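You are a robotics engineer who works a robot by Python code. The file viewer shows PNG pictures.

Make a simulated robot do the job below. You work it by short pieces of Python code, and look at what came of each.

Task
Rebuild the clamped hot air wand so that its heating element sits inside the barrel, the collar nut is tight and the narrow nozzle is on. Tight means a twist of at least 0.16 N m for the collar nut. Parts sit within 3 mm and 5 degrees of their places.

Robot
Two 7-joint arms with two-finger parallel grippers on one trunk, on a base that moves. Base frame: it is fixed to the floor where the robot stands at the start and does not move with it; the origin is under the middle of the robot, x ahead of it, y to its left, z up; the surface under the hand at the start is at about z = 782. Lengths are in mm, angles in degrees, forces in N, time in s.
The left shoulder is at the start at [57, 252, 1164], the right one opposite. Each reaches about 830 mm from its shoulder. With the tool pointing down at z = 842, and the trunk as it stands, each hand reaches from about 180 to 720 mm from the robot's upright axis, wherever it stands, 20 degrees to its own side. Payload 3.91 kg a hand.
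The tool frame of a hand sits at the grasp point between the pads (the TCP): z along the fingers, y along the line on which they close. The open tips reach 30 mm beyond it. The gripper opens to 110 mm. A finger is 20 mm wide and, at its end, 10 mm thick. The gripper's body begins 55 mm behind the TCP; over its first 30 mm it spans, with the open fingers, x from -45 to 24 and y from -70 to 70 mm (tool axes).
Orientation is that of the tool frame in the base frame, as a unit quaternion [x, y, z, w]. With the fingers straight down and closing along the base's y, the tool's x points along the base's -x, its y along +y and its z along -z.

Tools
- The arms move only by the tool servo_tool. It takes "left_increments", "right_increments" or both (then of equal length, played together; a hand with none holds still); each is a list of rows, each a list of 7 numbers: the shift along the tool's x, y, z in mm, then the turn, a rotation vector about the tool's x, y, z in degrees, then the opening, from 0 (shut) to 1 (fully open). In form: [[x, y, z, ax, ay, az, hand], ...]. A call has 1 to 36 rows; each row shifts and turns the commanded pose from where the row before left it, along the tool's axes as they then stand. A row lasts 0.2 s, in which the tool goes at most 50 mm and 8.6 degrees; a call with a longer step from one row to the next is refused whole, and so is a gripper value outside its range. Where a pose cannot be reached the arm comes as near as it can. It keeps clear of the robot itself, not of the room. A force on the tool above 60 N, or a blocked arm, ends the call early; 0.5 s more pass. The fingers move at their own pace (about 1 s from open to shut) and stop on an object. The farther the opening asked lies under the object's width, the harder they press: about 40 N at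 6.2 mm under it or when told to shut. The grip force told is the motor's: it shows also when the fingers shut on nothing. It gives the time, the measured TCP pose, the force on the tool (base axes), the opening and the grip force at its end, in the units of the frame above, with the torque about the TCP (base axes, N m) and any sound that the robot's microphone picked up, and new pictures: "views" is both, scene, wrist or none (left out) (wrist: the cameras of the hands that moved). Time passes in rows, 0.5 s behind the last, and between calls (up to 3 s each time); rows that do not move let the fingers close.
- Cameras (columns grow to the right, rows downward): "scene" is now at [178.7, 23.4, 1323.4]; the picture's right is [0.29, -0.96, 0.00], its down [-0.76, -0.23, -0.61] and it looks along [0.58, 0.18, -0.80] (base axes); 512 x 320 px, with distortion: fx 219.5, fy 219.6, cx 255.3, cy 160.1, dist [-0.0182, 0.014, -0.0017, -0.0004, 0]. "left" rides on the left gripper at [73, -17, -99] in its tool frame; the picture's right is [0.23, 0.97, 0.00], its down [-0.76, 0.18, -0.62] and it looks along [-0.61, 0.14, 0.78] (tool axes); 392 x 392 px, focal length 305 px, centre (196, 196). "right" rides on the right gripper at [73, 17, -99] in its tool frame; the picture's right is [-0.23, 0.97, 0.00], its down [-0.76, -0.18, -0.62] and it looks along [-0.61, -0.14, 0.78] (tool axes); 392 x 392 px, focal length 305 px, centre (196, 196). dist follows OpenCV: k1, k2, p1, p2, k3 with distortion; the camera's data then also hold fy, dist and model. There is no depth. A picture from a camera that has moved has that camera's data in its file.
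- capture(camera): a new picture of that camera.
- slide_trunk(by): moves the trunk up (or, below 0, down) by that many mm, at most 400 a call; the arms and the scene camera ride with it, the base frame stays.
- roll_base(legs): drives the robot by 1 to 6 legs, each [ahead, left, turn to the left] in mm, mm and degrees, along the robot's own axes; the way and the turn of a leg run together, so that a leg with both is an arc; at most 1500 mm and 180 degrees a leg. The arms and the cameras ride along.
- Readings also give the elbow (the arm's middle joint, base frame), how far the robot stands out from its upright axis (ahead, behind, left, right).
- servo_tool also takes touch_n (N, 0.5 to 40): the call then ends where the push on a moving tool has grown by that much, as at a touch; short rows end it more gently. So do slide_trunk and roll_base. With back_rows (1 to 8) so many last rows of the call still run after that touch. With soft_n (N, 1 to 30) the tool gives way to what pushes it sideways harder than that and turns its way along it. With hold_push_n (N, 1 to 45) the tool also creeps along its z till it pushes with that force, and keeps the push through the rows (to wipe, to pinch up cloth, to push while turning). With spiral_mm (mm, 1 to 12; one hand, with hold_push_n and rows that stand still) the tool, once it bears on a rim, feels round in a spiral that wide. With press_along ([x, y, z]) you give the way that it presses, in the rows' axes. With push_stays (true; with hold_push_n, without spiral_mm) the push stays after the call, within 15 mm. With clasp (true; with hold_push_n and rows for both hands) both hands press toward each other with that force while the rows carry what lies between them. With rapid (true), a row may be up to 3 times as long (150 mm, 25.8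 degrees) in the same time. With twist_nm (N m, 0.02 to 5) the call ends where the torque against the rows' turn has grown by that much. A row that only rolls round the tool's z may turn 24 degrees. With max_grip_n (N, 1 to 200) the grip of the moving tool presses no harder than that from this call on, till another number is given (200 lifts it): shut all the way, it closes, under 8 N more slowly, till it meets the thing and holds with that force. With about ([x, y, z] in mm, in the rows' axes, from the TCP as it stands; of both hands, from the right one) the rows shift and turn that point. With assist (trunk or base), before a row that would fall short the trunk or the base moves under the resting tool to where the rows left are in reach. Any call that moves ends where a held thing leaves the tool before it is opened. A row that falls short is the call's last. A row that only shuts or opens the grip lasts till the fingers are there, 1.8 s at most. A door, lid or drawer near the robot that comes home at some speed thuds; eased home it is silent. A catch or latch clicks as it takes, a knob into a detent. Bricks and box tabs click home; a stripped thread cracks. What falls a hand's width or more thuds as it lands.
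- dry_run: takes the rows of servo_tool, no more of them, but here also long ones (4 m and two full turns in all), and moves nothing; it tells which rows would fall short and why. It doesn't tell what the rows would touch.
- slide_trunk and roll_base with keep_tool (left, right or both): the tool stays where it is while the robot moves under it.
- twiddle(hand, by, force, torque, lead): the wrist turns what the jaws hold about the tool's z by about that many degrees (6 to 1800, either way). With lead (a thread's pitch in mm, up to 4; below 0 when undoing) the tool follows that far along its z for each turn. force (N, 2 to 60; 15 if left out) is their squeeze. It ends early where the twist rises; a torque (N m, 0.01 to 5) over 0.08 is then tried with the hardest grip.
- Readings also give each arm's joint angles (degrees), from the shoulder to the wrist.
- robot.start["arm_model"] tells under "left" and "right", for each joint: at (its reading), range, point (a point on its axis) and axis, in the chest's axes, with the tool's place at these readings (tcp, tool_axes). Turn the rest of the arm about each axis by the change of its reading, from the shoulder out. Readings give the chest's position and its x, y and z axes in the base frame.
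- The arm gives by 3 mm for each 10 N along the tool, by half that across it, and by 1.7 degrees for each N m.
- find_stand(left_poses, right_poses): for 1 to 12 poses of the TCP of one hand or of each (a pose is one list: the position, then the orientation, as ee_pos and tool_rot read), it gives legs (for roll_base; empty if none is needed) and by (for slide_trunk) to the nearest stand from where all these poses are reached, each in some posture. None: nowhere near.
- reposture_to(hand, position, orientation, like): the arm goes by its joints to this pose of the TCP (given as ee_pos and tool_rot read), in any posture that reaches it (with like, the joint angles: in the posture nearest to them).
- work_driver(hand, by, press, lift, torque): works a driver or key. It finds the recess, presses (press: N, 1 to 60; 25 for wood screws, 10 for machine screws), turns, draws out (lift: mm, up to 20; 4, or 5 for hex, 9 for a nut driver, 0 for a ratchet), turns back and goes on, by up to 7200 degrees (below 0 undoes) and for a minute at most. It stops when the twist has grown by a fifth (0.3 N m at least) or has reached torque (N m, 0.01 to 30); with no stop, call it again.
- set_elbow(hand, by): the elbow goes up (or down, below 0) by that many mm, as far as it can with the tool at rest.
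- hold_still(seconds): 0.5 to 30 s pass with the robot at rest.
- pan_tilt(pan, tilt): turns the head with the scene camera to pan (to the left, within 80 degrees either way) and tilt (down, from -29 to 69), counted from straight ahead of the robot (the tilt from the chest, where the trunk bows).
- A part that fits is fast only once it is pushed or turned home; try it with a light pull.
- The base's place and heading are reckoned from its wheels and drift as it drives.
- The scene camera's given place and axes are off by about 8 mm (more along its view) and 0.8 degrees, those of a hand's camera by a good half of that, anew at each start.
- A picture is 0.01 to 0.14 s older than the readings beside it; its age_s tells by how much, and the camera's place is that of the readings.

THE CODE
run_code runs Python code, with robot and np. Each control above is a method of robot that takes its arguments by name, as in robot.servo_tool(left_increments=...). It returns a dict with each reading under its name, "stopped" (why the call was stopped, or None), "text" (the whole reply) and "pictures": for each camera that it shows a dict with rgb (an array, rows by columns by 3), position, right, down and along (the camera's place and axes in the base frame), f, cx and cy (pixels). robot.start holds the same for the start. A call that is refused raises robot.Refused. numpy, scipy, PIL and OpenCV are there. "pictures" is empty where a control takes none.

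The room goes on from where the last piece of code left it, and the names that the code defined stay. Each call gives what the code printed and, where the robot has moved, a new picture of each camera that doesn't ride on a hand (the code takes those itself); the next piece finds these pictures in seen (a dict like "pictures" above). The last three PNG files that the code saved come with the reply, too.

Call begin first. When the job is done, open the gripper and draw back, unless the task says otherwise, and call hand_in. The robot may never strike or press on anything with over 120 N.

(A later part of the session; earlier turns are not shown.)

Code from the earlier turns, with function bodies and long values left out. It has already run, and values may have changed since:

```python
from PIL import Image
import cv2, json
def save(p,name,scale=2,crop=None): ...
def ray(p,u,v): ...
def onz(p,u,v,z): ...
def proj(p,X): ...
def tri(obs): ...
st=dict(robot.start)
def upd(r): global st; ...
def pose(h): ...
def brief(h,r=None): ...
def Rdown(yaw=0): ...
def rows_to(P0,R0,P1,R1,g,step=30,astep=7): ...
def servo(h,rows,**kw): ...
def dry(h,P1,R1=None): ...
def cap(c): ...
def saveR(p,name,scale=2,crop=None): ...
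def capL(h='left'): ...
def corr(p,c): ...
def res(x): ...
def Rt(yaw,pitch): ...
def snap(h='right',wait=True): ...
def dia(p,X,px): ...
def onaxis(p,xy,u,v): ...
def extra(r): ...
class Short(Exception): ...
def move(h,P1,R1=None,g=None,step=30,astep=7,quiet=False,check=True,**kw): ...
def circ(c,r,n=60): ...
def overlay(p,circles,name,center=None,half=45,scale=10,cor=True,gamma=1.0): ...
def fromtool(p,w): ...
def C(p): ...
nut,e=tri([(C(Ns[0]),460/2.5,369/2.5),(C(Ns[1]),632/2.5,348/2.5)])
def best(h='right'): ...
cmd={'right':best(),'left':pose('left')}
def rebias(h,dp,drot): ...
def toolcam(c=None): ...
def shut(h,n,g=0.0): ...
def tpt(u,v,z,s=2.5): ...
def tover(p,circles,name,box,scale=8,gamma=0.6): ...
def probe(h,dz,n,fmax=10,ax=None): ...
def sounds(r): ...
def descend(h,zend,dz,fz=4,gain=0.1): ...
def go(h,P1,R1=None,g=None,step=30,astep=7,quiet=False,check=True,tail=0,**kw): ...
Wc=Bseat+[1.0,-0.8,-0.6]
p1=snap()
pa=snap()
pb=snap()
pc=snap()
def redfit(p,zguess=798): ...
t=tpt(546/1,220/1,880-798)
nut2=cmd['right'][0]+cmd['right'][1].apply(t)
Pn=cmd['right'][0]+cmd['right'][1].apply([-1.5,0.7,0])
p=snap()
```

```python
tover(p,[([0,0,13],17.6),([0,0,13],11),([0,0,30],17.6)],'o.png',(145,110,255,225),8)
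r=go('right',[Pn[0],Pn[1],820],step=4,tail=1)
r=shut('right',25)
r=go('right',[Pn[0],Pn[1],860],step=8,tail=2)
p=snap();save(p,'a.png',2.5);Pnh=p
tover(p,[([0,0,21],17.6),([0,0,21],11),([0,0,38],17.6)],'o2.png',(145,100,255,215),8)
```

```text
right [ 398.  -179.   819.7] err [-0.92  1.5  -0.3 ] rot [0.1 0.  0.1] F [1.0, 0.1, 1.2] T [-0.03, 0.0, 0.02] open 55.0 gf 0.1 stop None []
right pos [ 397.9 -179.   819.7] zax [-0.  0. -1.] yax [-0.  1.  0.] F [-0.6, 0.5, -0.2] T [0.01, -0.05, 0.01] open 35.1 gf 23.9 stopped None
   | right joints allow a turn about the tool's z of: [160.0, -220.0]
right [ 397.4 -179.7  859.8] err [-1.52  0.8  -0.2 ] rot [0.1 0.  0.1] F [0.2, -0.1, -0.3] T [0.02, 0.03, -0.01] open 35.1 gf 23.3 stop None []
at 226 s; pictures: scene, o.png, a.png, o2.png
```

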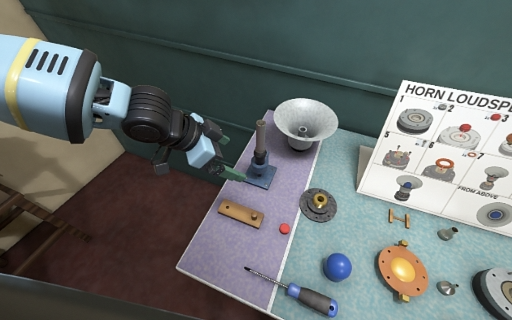

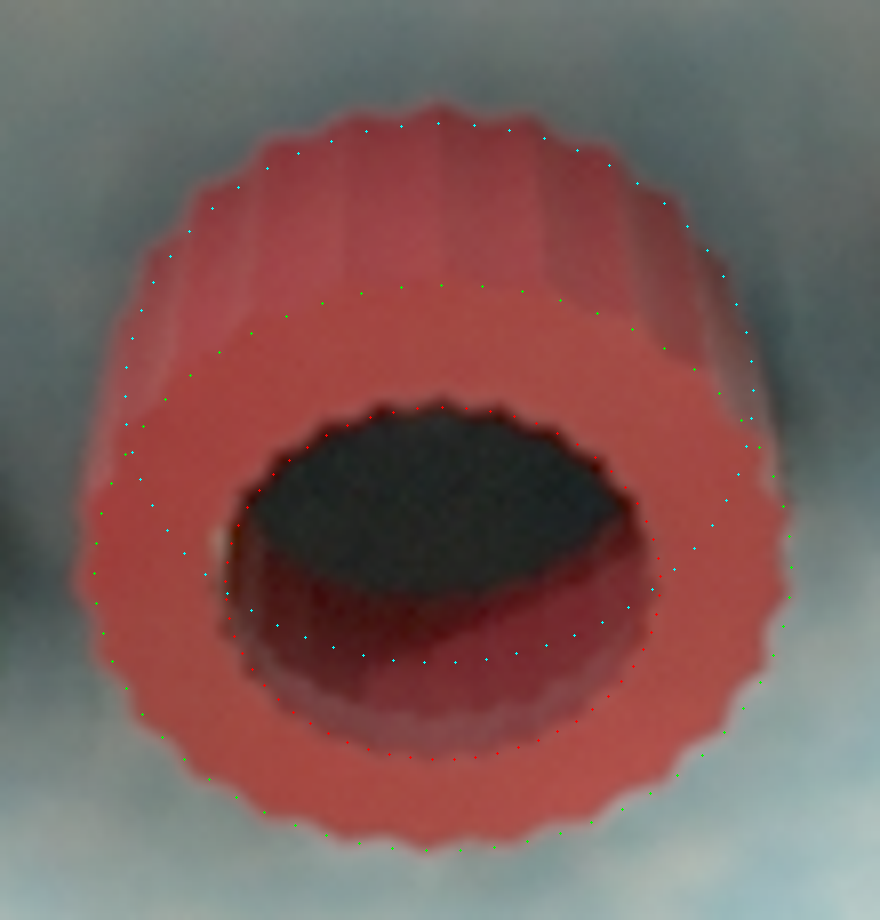

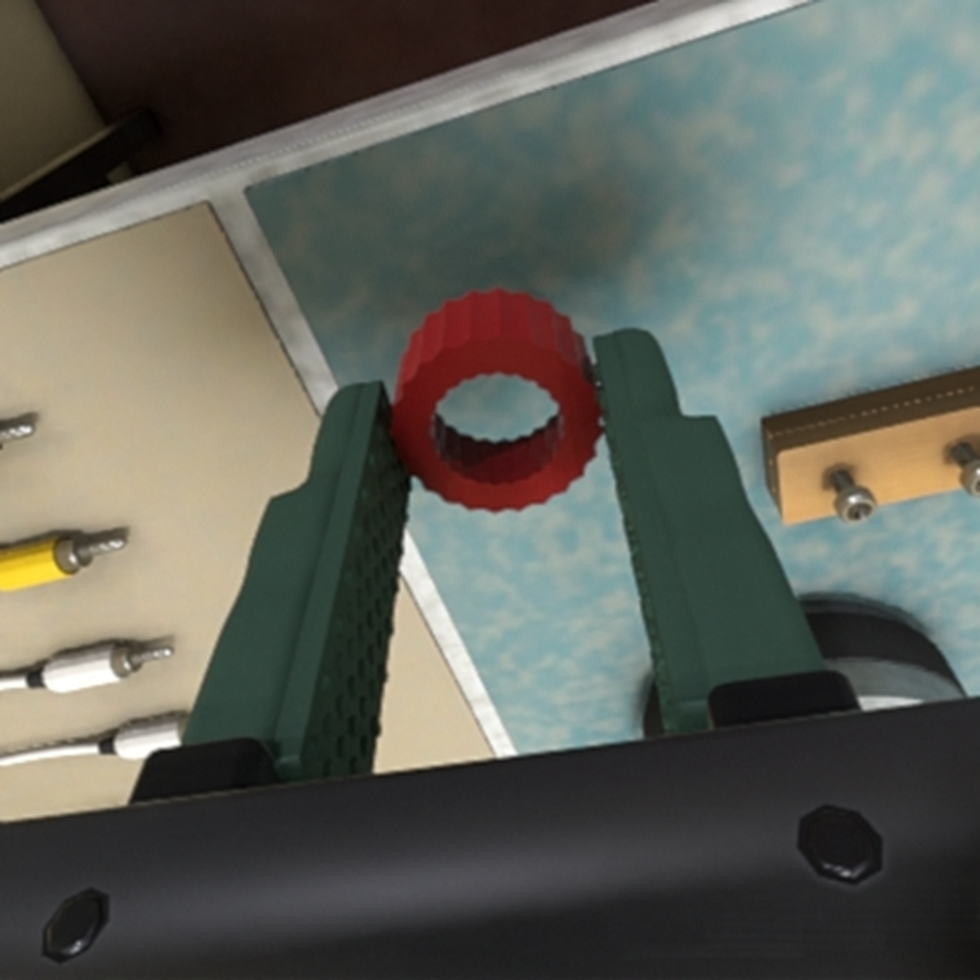

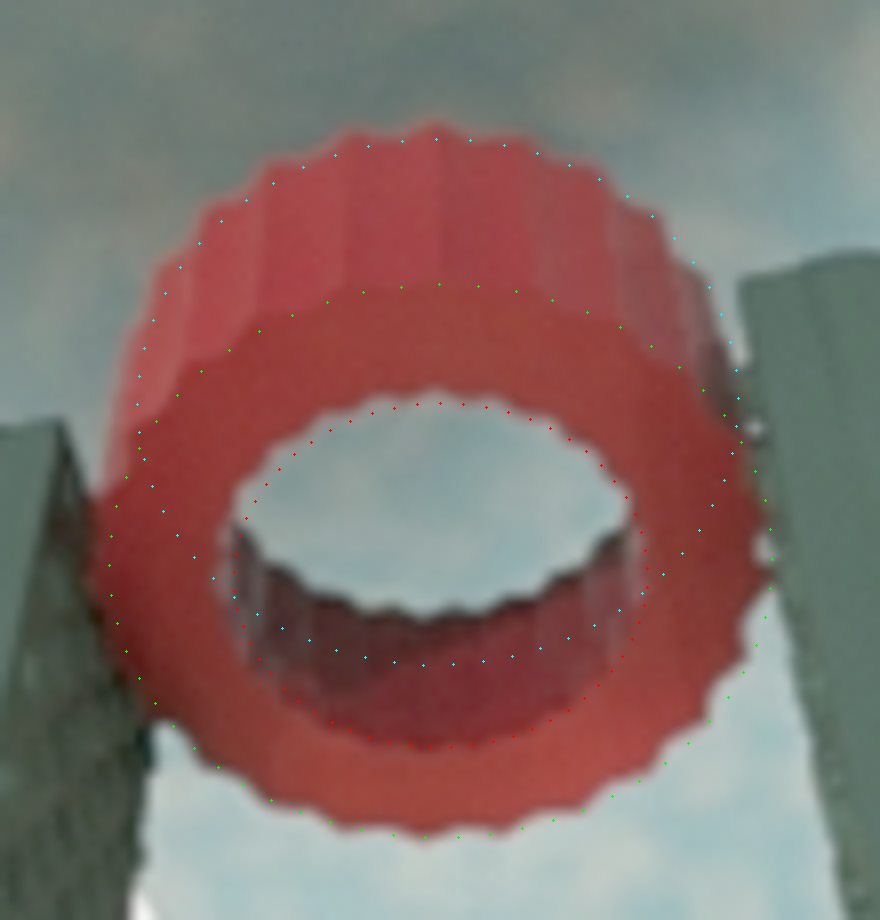

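```python
r=go('left',[505,545,1015],Rt(-42,38),step=20)
r=go('right',[460,-180,900])
r=go('right',[530,-100,930])
r=go('right',[545,40,950],Rdown(10))
r=go('right',[530,250,1020],Rdown(40))
r=go('right',[575,370,1060],Rdown(60))
r=go('right',[Wc[0],Wc[1],1060],Rdown(75),step=20)
r=go('right',[Wc[0],Wc[1],1040],step=5,touch_n=3)
p=snap();save(p,'a.png',2.5)
pl=snap('left');saveR(pl,'b.png',10,(150,150,240,240))
```

```text
left [ 504.9  544.6 1016.5] err [-0.1 -0.4  1.5] rot [0.  0.2 0.1] F [0.1, 1.6, 0.3] T [0.01, 0.02, -0.01] open 110.2 gf 0.0 stop None []
right [ 459.3 -178.5  900.6] err [-0.7  1.5  0.6] rot [0.1 0.  0.2] F [-0.1, -0.4, 0.1] T [0.01, 0.0, -0.02] open 35.1 gf 22.8 stop None []
right [529.7 -99.8 929.5] err [-0.3  0.2 -0.5] rot [0.  0.  0.1] F [0.2, 0.5, -0.5] T [-0.01, 0.02, -0.02] open 35.1 gf 23.2 stop None []
right [544.7  40.5 948.3] err [-0.3  0.5 -1.7] rot [ 0.1  0.2 -0. ] F [0.7, 0.1, -1.1] T [0.01, -0.02, -0.02] open 35.1 gf 23.0 stop None []
right [ 531.2  249.3 1018.9] err [ 1.2 -0.7 -1.1] rot [-0.1  0.1 -0.4] F [-0.5, 0.1, -0.1] T [-0.01, -0.01, -0.02] open 35.1 gf 24.0 stop None []
right [ 575.7  372.  1059.5] err [ 0.7  2.  -0.5] rot [0.  0.4 0. ] F [0.3, 0.2, 0.3] T [0.0, -0.02, 0.0] open 35.1 gf 23.6 stop None []
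right [ 617.8  474.1 1059.7] err [ 1.02  0.01 -0.3 ] rot [-0.1 -0.1 -0. ] F [0.3, 0.7, 0.7] T [0.0, -0.04, 0.01] open 35.1 gf 23.2 stop None []
right [ 618.7  474.8 1040.1] err [1.92 0.71 0.1 ] rot [-0.1 -0.1 -0. ] F [-0.2, 0.5, 0.2] T [-0.04, -0.01, 0.01] open 35.1 gf 23.4 stop None []
at 239 s; pictures: scene, a.png, b.png
```

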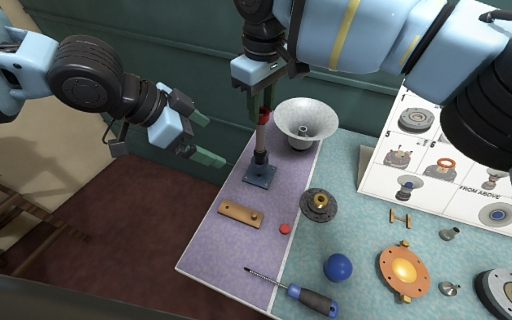

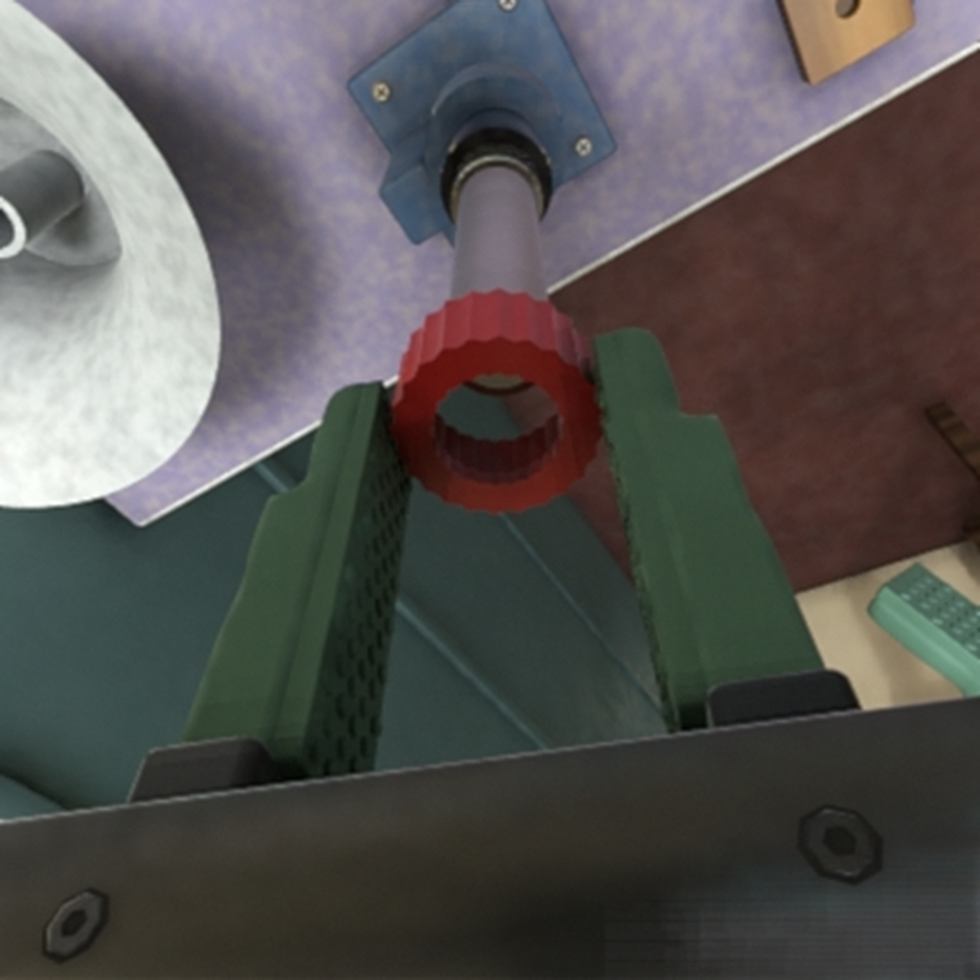

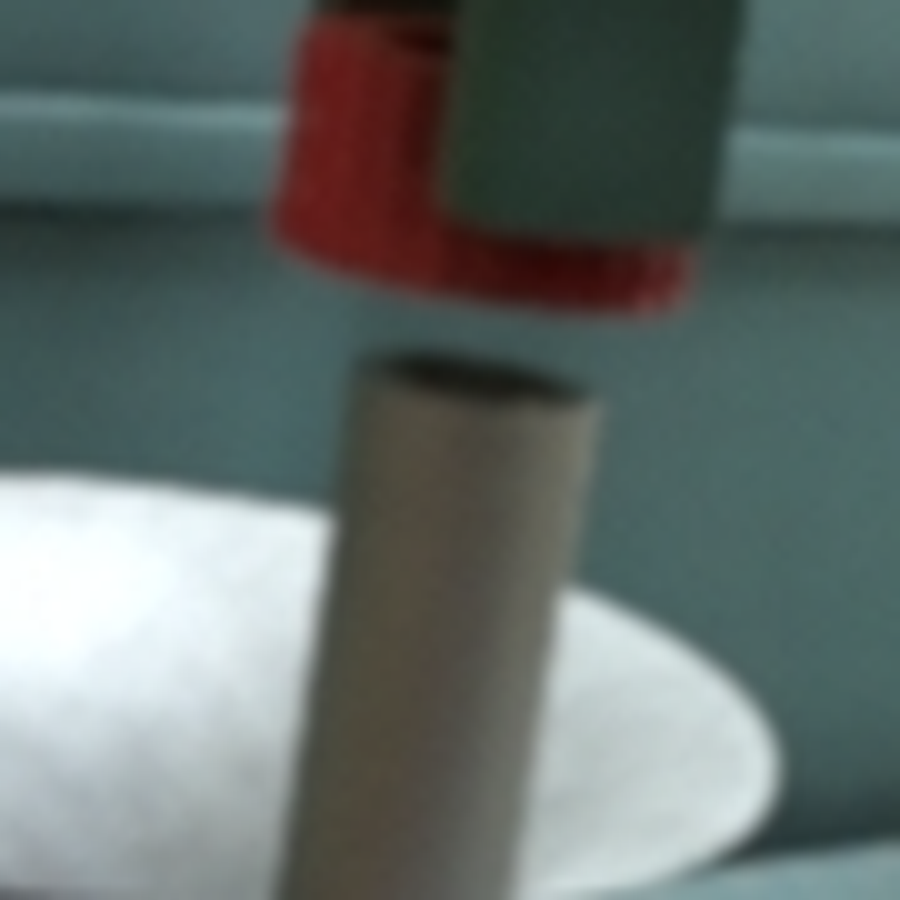

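```python
r=go('right',cmd['right'][0]+[-1.1,-1.0,-8],step=3,touch_n=3)
pl=snap('left');saveR(pl,'b.png',10,(150,150,240,240))
if descend('right',1018,4,fz=3):
    p=snap();save(p,'a.png',8,(145,100,255,215))
```

```text
right [ 617.8  473.3 1031.5] err [ 2.12  0.21 -0.5 ] rot [-0.1 -0.1 -0. ] F [-0.2, -0.6, 0.0] T [-0.01, 0.0, -0.02] open 35.1 gf 23.2 stop None []
[ 615.68  473.09 1028.  ] [ 615.7  473.6 1026. ] [-0.3  0.5 -0.5] [0.0, 0.01, -0.01] []
[ 615.68  473.09 1024.  ] [ 616.5  473.3 1023.1] [ 0.6 -0.6  0.2] [0.0, -0.02, -0.01] []
[ 615.68  473.09 1020.  ] [ 617.1  474.  1018.8] [-0.7  0.1 -0.2] [0.03, 0.01, 0.0] []
[ 615.68  473.09 1018.  ] [ 616.1  473.9 1016.4] [ 0.7 -0.2 -0.8] [-0.01, -0.05, 0.03] []
at 245 s; pictures: scene, b.png, a.png
```

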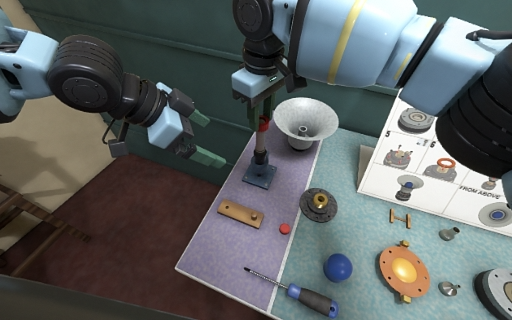

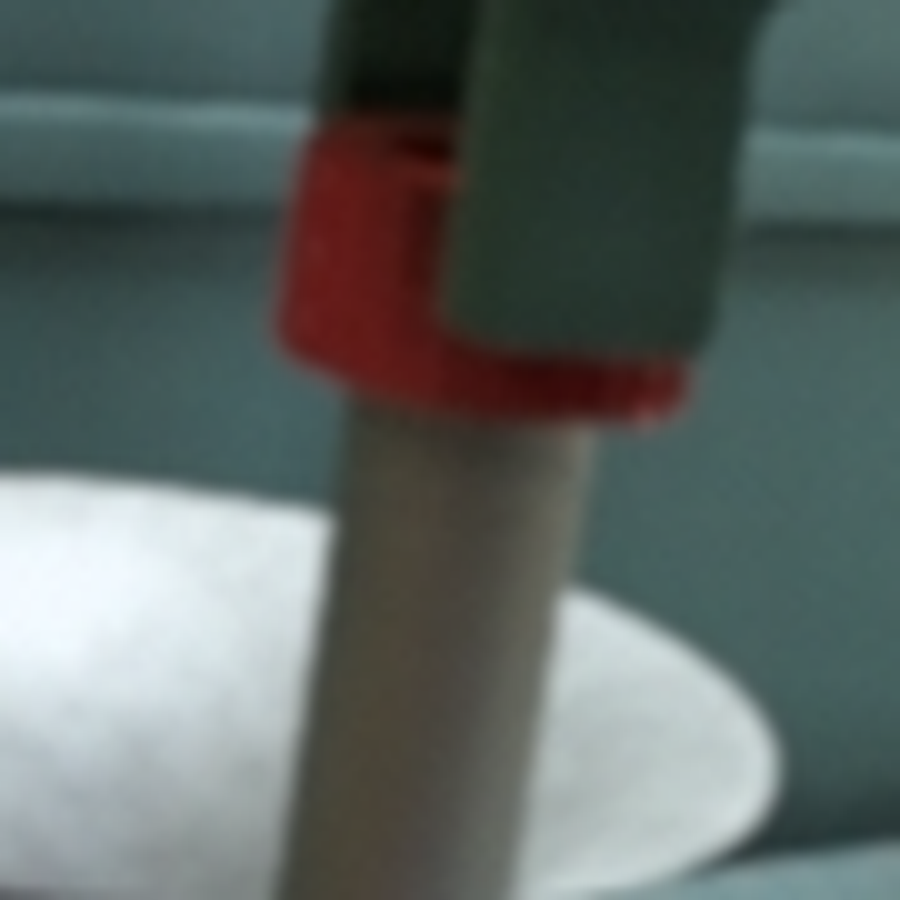

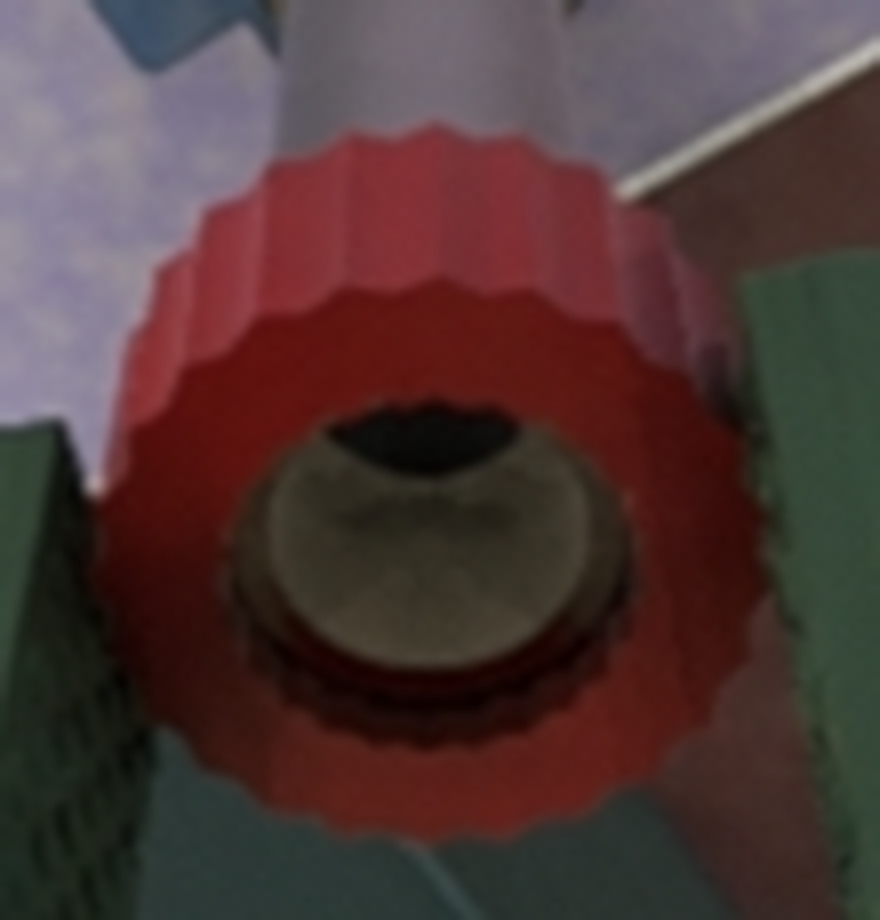

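```python
ok=descend('right',1006,1.5,fz=3)
p=snap();save(p,'a.png',8,(145,100,255,215))
if ok: ok=descend('right',952,9,fz=3)
p=snap();save(p,'b.png',2.5)
r=go('left',[535,528,945],Rt(-42,38),step=15)
pl=snap('left');saveR(pl,'c.png',2.5)
```

```text
[ 615.68  473.09 1016.5 ] [ 617.1  473.4 1016.8] [-0.7 -0.6  0.1] [-0.01, 0.0, 0.0] []
[ 615.68  473.09 1015.  ] [ 615.5  473.6 1012.9] [ 0.  -0.2 -0.3] [-0.03, 0.0, -0.01] []
[ 615.68  473.09 1013.5 ] [ 616.3  472.9 1012.1] [-0.2 -0.4  0.5] [0.02, 0.0, 0.04] []
[ 615.68  473.09 1012.  ] [ 616.8  473.8 1011.5] [ 0.9 -0.1 -0.7] [0.0, 0.01, 0.01] []
[ 615.68  473.09 1010.5 ] [ 617.   474.6 1009.1] [-1.3  0.2 -0.2] [-0.02, -0.01, 0.0] []
[ 615.55  473.09 1009.  ] [ 614.4  473.  1007.7] [ 0.8 -0.2  0. ] [-0.04, 0.0, 0.02] []
[ 615.55  473.09 1007.5 ] [ 617.   473.1 1006.6] [ 1.   0.2 -0.2] [0.0, 0.0, 0.03] []
[ 615.55  473.09 1006.  ] [ 615.5  473.4 1004.6] [ 0.  -0.3  0.6] [0.02, -0.01, 0.01] []
[615.55 473.09 997.  ] [616.2 473.1 996. ] [-0.2 -0.4  0.7] [-0.02, 0.02, -0.02] []
[615.55 473.09 988.  ] [615.3 473.6 987.1] [ 1.4 -0.1 -0.7] [-0.02, -0.03, 0.0] []
[615.69 473.09 979.  ] [615.7 474.1 978.1] [-0.9  0.2  0.6] [-0.01, 0.01, 0.05] []
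[615.69 473.09 970.  ] [616.2 473.4 969.3] [-0.3  0.2 -0.6] [0.01, -0.03, 0.0] []
[615.69 473.09 961.  ] [616.2 472.5 960.7] [-0.5 -0.4 -0.3] [0.05, 0.02, -0.01] []
[615.69 473.09 952.  ] [616.2 473.6 951.1] [-0.1  0.  -1.2] [0.01, -0.04, 0.03] []
left [534.3 527.  945.7] err [-0.7 -1.   0.7] rot [-0.1  0.1 -0.2] F [0.3, -0.7, 0.0] T [0.0, 0.0, 0.0] open 110.2 gf 0.0 stop None []
at 268 s; pictures: scene, a.png, b.png, c.png
```

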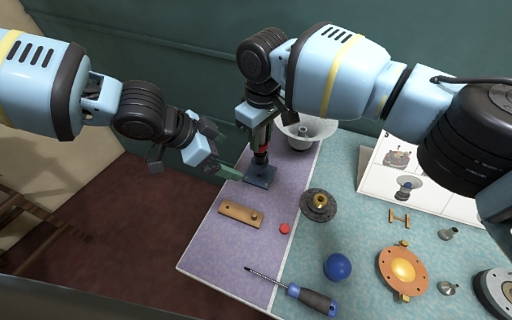

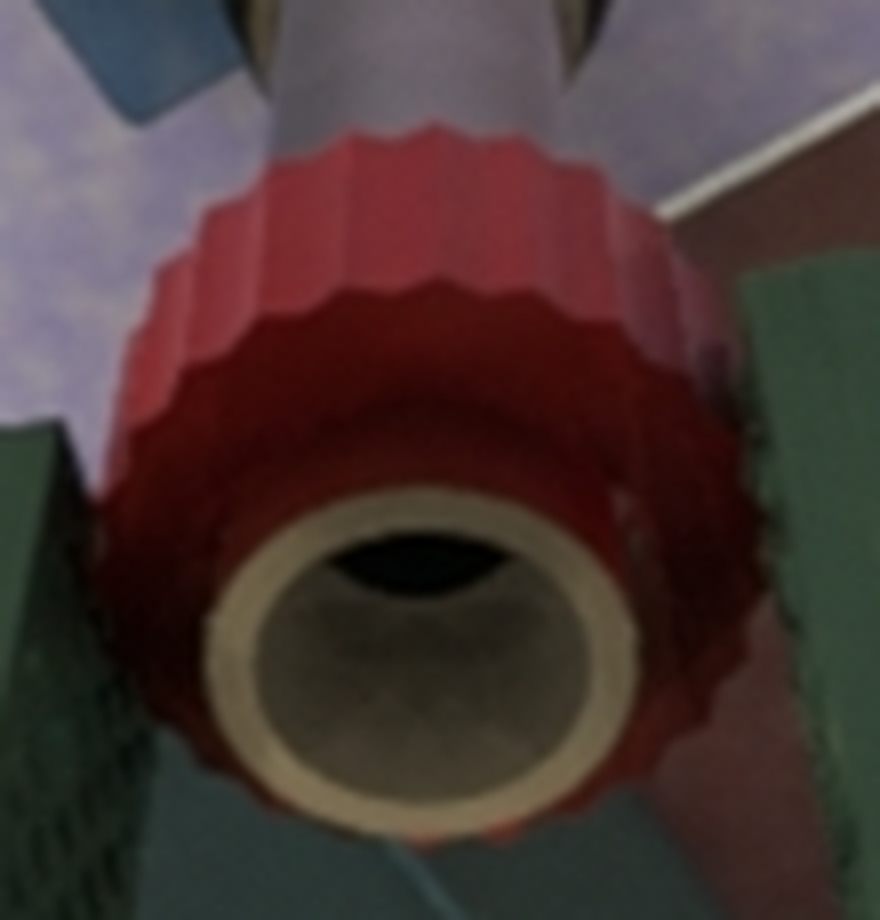

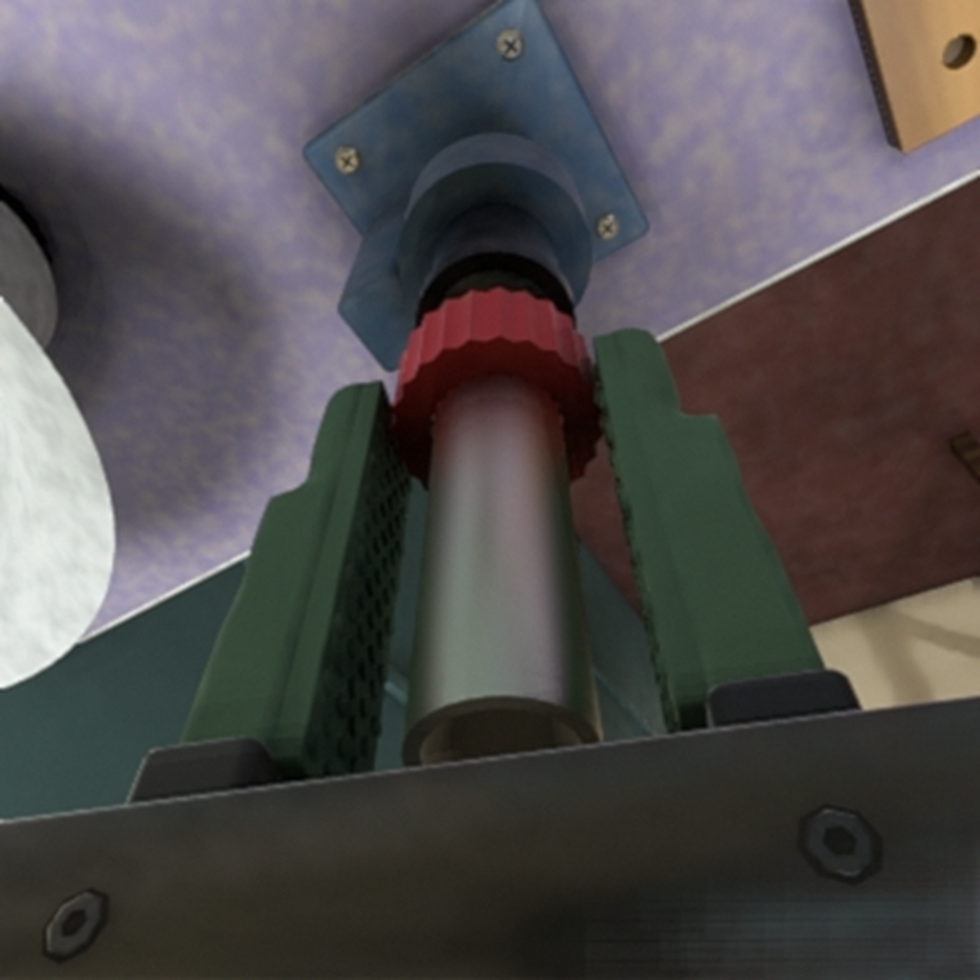

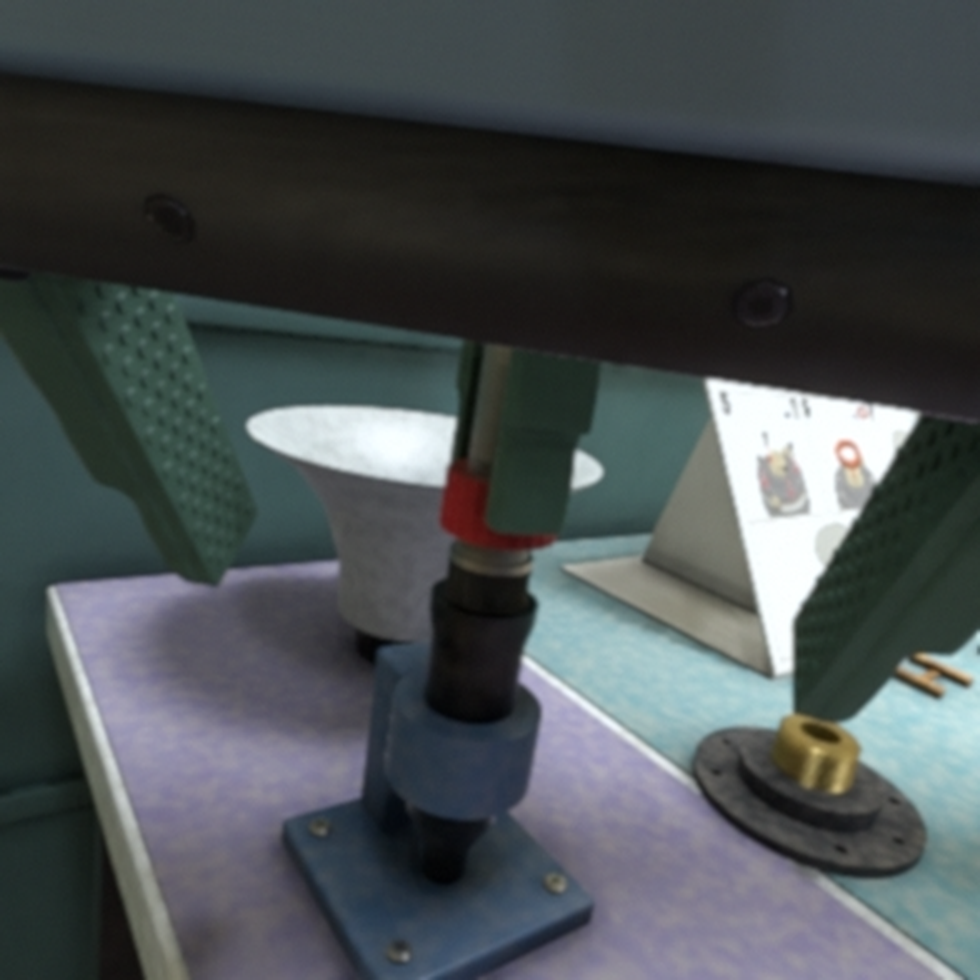

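```python
r=go('left',[500,555,945],Rt(-42,38),step=15)
r=go('right',cmd['right'][0],Rdown(150),tail=2)
r=go('right',cmd['right'][0],Rdown(225),tail=2);print(st['right_joint angles'])
ok=descend('right',936,1.5,fz=3)
p=snap();save(p,'b.png',2.5)
pl=snap('left');saveR(pl,'c.png',8,(150,130,250,240))
```

```text
left [499.9 555.  946.2] err [-0.1  0.   1.2] rot [-0.1  0.1 -0.1] F [-0.2, 0.9, -0.1] T [-0.02, -0.01, -0.01] open 110.2 gf 0.0 stop None []
right [616.6 473.5 951.6] err [ 0.91  0.41 -0.4 ] rot [-0.3  0.2 -0.3] F [-0.5, -0.1, 0.3] T [-0.03, -0.02, 0.05] open 35.1 gf 24.0 stop None []
right [616.8 473.2 951.3] err [ 1.11  0.11 -0.7 ] rot [-0.2  0.2  0.2] F [-1.0, 0.5, -0.4] T [0.03, 0.0, 0.0] open 35.1 gf 23.9 stop None []
[112.7, -5.9, -93.0, 57.2, 90.7, -87.1, -146.3]
[615.69 473.09 950.5 ] [616.6 473.5 949.4] [-0.4 -0.8 -0.1] [-0.02, -0.01, 0.0] []
[615.69 473.09 949.  ] [615.5 474.1 947.9] [-0.1  0.2  0.3] [-0.02, 0.0, 0.03] []
[615.69 473.09 947.5 ] [616.1 473.5 946.1] [-0.5  0.3 -0.5] [-0.01, 0.01, 0.02] []
[615.69 473.09 946.  ] [616.3 472.2 943.1] [ 0.3 -0.7 -0.8] [0.0, -0.01, 0.0] []
[615.69 473.09 944.5 ] [615.5 473.4 944.5] [-0.1 -0.6  0.3] [0.01, 0.0, 0.01] []
[615.69 473.09 943.  ] [615.8 473.9 941.8] [-0.1 -0.1 -0.2] [-0.01, 0.0, -0.03] []
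[615.69 473.09 941.5 ] [615.5 473.2 941.4] [-1.1 -0.4  0.7] [0.02, 0.03, -0.03] []
[615.69 473.09 940.  ] [616.2 473.2 939.5] [ 0.3 -1.5  0.3] [-0.04, -0.03, -0.02] []
[615.69 472.94 938.5 ] [615.5 472.8 938.2] [ 0.5 -0.5  0.2] [-0.03, -0.02, -0.02] []
[615.69 472.94 937.  ] [615.7 472.6 937. ] [ 1.6 -2.4  2.3] [-0.02, -0.01, -0.02] []
[615.85 472.7  936.  ] [615.8 472.6 937. ] [ 0.2 -1.5  4. ] [-0.01, 0.01, -0.02] []
at 286 s; pictures: scene, b.png, c.png
```

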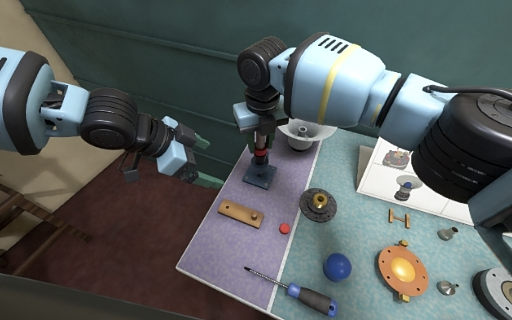

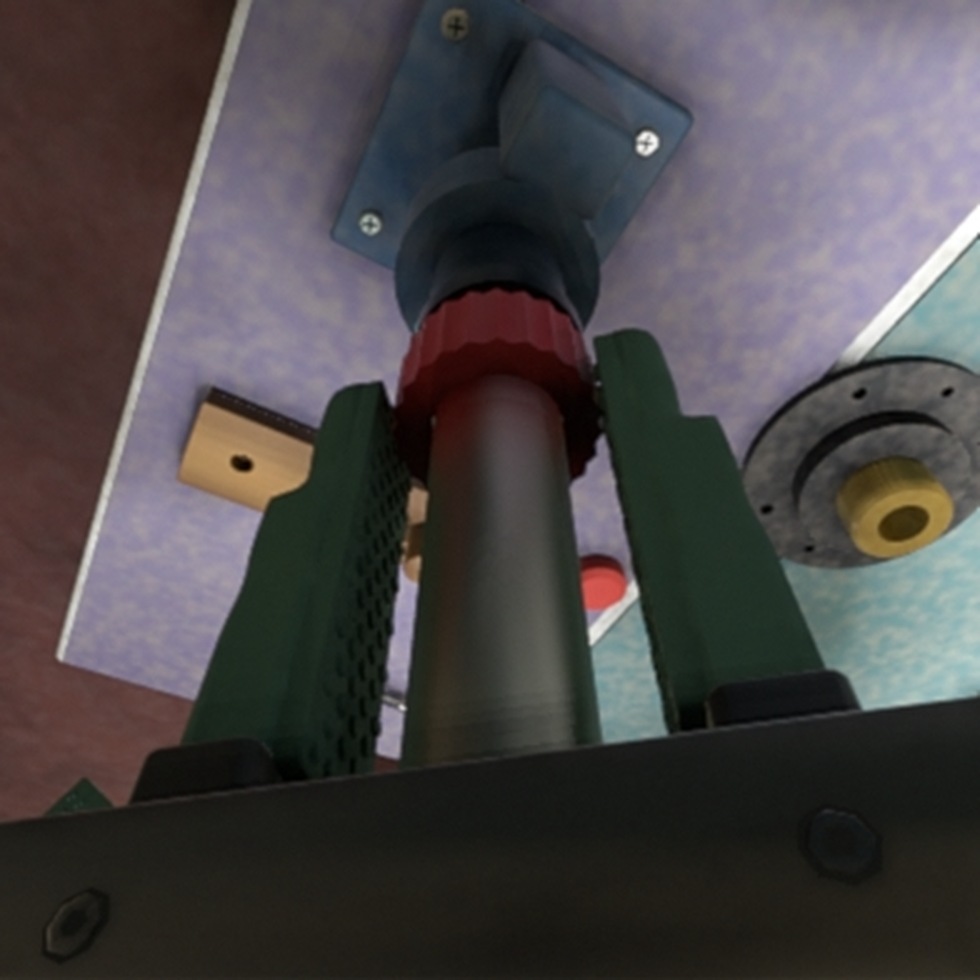

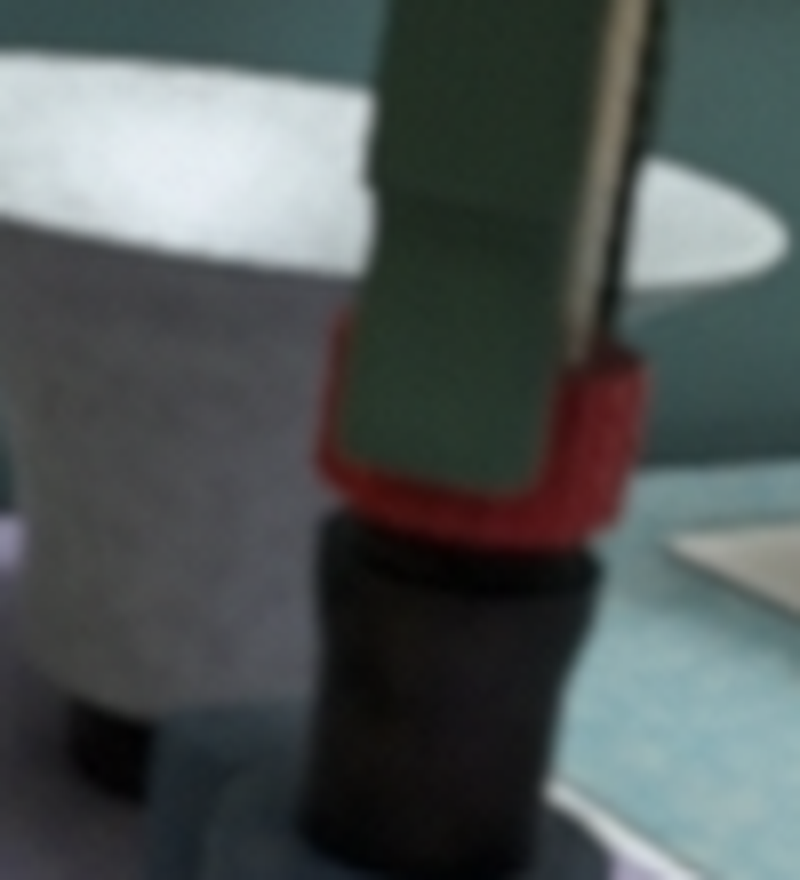

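```python
r=go('right',[*cmd['right'][0][:2],938],tail=2)
pa=snap();pla=snap('left')
r=servo('right',[[0,0,0,0,0,0,0.41]]*3);brief('right');print(sounds(r))
pb=snap();plb=snap('left')
def pair(ps,box,name,scale=6,rot=False,gamma=0.7):
    ims=[]
    for q in ps:
        rgb=(255*(q['rgb']/255.)**gamma).astype(np.uint8)
        im=Image.fromarray(rgb).crop(box);im=im.resize((im.width*scale,im.height*scale),Image.BICUBIC)
        ims.append(np.array(im.rotate(180) if rot else im))
    Image.fromarray(np.hstack(ims)).save(name)
pair([pa,pb],(145,95,255,215),'a.png');pair([pla,plb],(150,140,230,220),'b.png',8,True)
```

```text
right [615.8 472.6 937.1] err [-0.05 -0.1  -0.9 ] rot [-0.2  0.2  0. ] F [0.0, -0.1, -0.2] T [-0.03, 0.04, 0.0] open 35.1 gf 23.3 stop None []
right pos [615.8 472.6 937.1] zax [-0. -0. -1.] yax [ 0.71 -0.71  0.  ] F [-0.5, -0.1, -0.2] T [0.02, 0.04, 0.04] open 45.1 gf 0.0 stopped None
[]
at 290 s; pictures: scene, a.png, b.png
```

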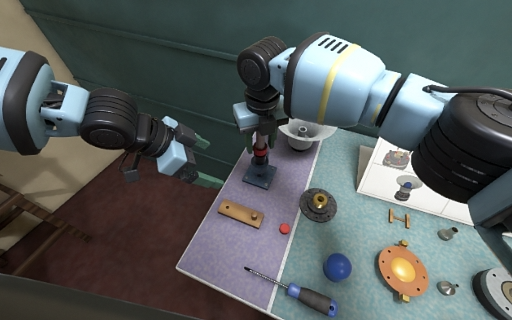

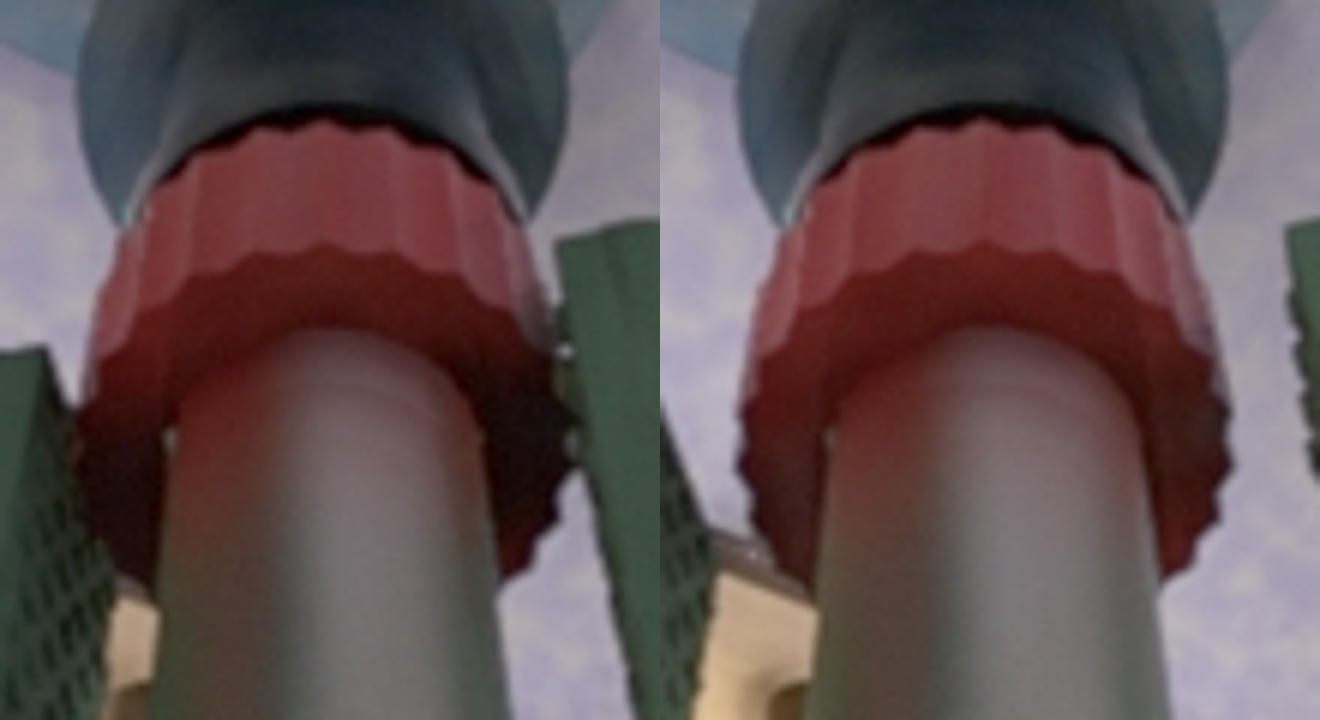

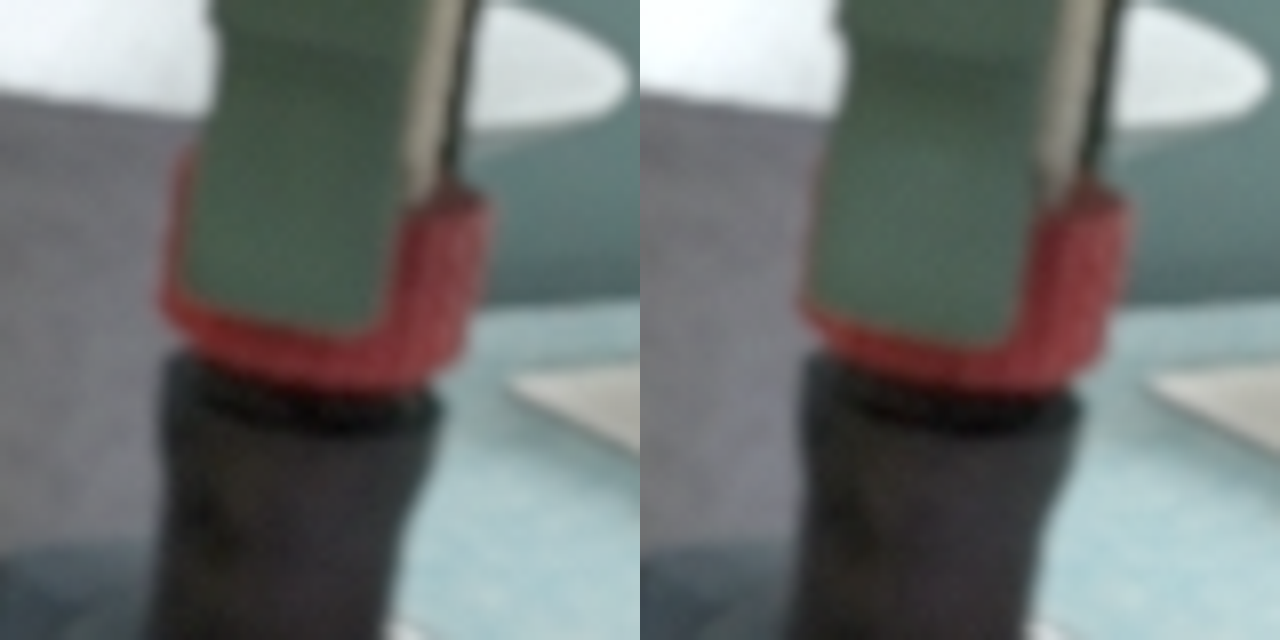

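```python
probe('right',-1,10,2.5)
zc=cmd['right'][0][2]
r=go('right',[*cmd['right'][0][:2],max(zc+3,938)],tail=2)
```

```text
937.0 [615.8 472.7 937. ] [ 0.4 -0.7  3.1] [0.03, -0.04, -0.02] []
right [615.5 474.  939.6] err [-0.35  1.3  -0.4 ] rot [-0.2  0.2  0. ] F [0.5, 0.8, 0.3] T [0.03, 0.0, -0.01] open 45.1 gf 0.0 stop None []
at 291 s; pictures: scene
```

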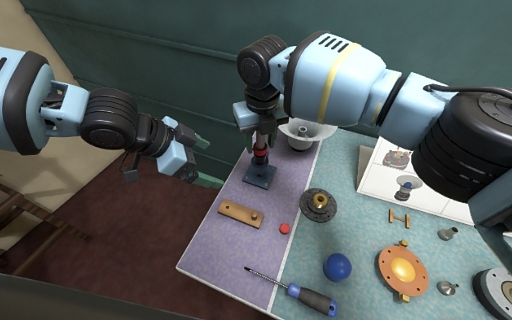

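```python
XY=cmd['right'][0][:2].copy()
r=go('right',[*XY,941],tail=1)
r=shut('right',20)
r=go('right',[*XY,940],tail=4)
for yaw in range(180,-46,-45):
    r=go('right',cmd['right'][0],Rdown(yaw),astep=7.5,tail=4,twist_nm=0.15)
    if r['stopped']:break
print(st['right_joint angles'])
p=snap();save(p,'a.png',2.5)
plc=snap('left');pair([plb,plc],(150,140,230,220),'b.png',8,True)
```

```text
right [616.  472.9 939.5] err [ 0.15  0.2  -1.5 ] rot [-0.2  0.2  0. ] F [-0.2, 0.8, 0.3] T [0.02, -0.02, 0.0] open 45.1 gf 0.0 stop None []
right pos [615.9 472.9 939.6] zax [-0. -0. -1.] yax [ 0.71 -0.71  0.  ] F [0.2, 0.4, -1.0] T [-0.02, -0.06, 0.02] open 35.2 gf 19.8 stopped None
   | right joints allow a turn about the tool's z of: [320.0, -20.0]
right [615.9 472.9 939.6] err [ 0.05  0.2  -0.4 ] rot [-0.2  0.2  0. ] F [1.2, -0.7, 2.4] T [0.03, 0.02, 0.0] open 35.2 gf 19.1 stop None []
right [615.9 472.7 939.5] err [ 0.05  0.   -0.5 ] rot [-0.2  0.  -0.1] F [0.9, -0.6, 2.8] T [-0.05, 0.01, 0.01] open 35.2 gf 19.4 stop None []
right [616.  473.  939.3] err [ 0.15  0.3  -0.7 ] rot [-0.2  0.3 -0.2] F [0.3, 0.6, 2.4] T [0.0, 0.03, 0.09] open 35.2 gf 19.9 stop None []
right [616.2 473.1 939.1] err [ 0.35  0.4  -0.9 ] rot [-0.1  0.2  0. ] F [0.1, 0.9, 3.2] T [0.04, 0.0, 0.0] open 35.2 gf 20.0 stop None []
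right [617.  473.4 939.4] err [ 1.15  0.7  -0.6 ] rot [ 0.   0.3 -0.2] F [0.0, -0.6, 0.3] T [0.01, 0.01, -0.03] open 35.2 gf 19.0 stop None []
right [617.  473.2 939.1] err [ 1.15  0.5  -0.9 ] rot [ 0.  -0.1 -0.2] F [0.4, 0.5, 0.3] T [0.01, -0.03, 0.01] open 35.2 gf 19.9 stop None []
right [616.9 473.  938.9] err [ 1.05  0.3  -1.1 ] rot [-0.1 -0.1 -0. ] F [0.0, -1.3, -0.4] T [-0.02, -0.06, 0.01] open 35.2 gf 19.7 stop None []
[111.0, -5.9, -92.9, 57.1, 89.0, -86.4, 123.8]
at 309 s; pictures: scene, a.png, b.png
```

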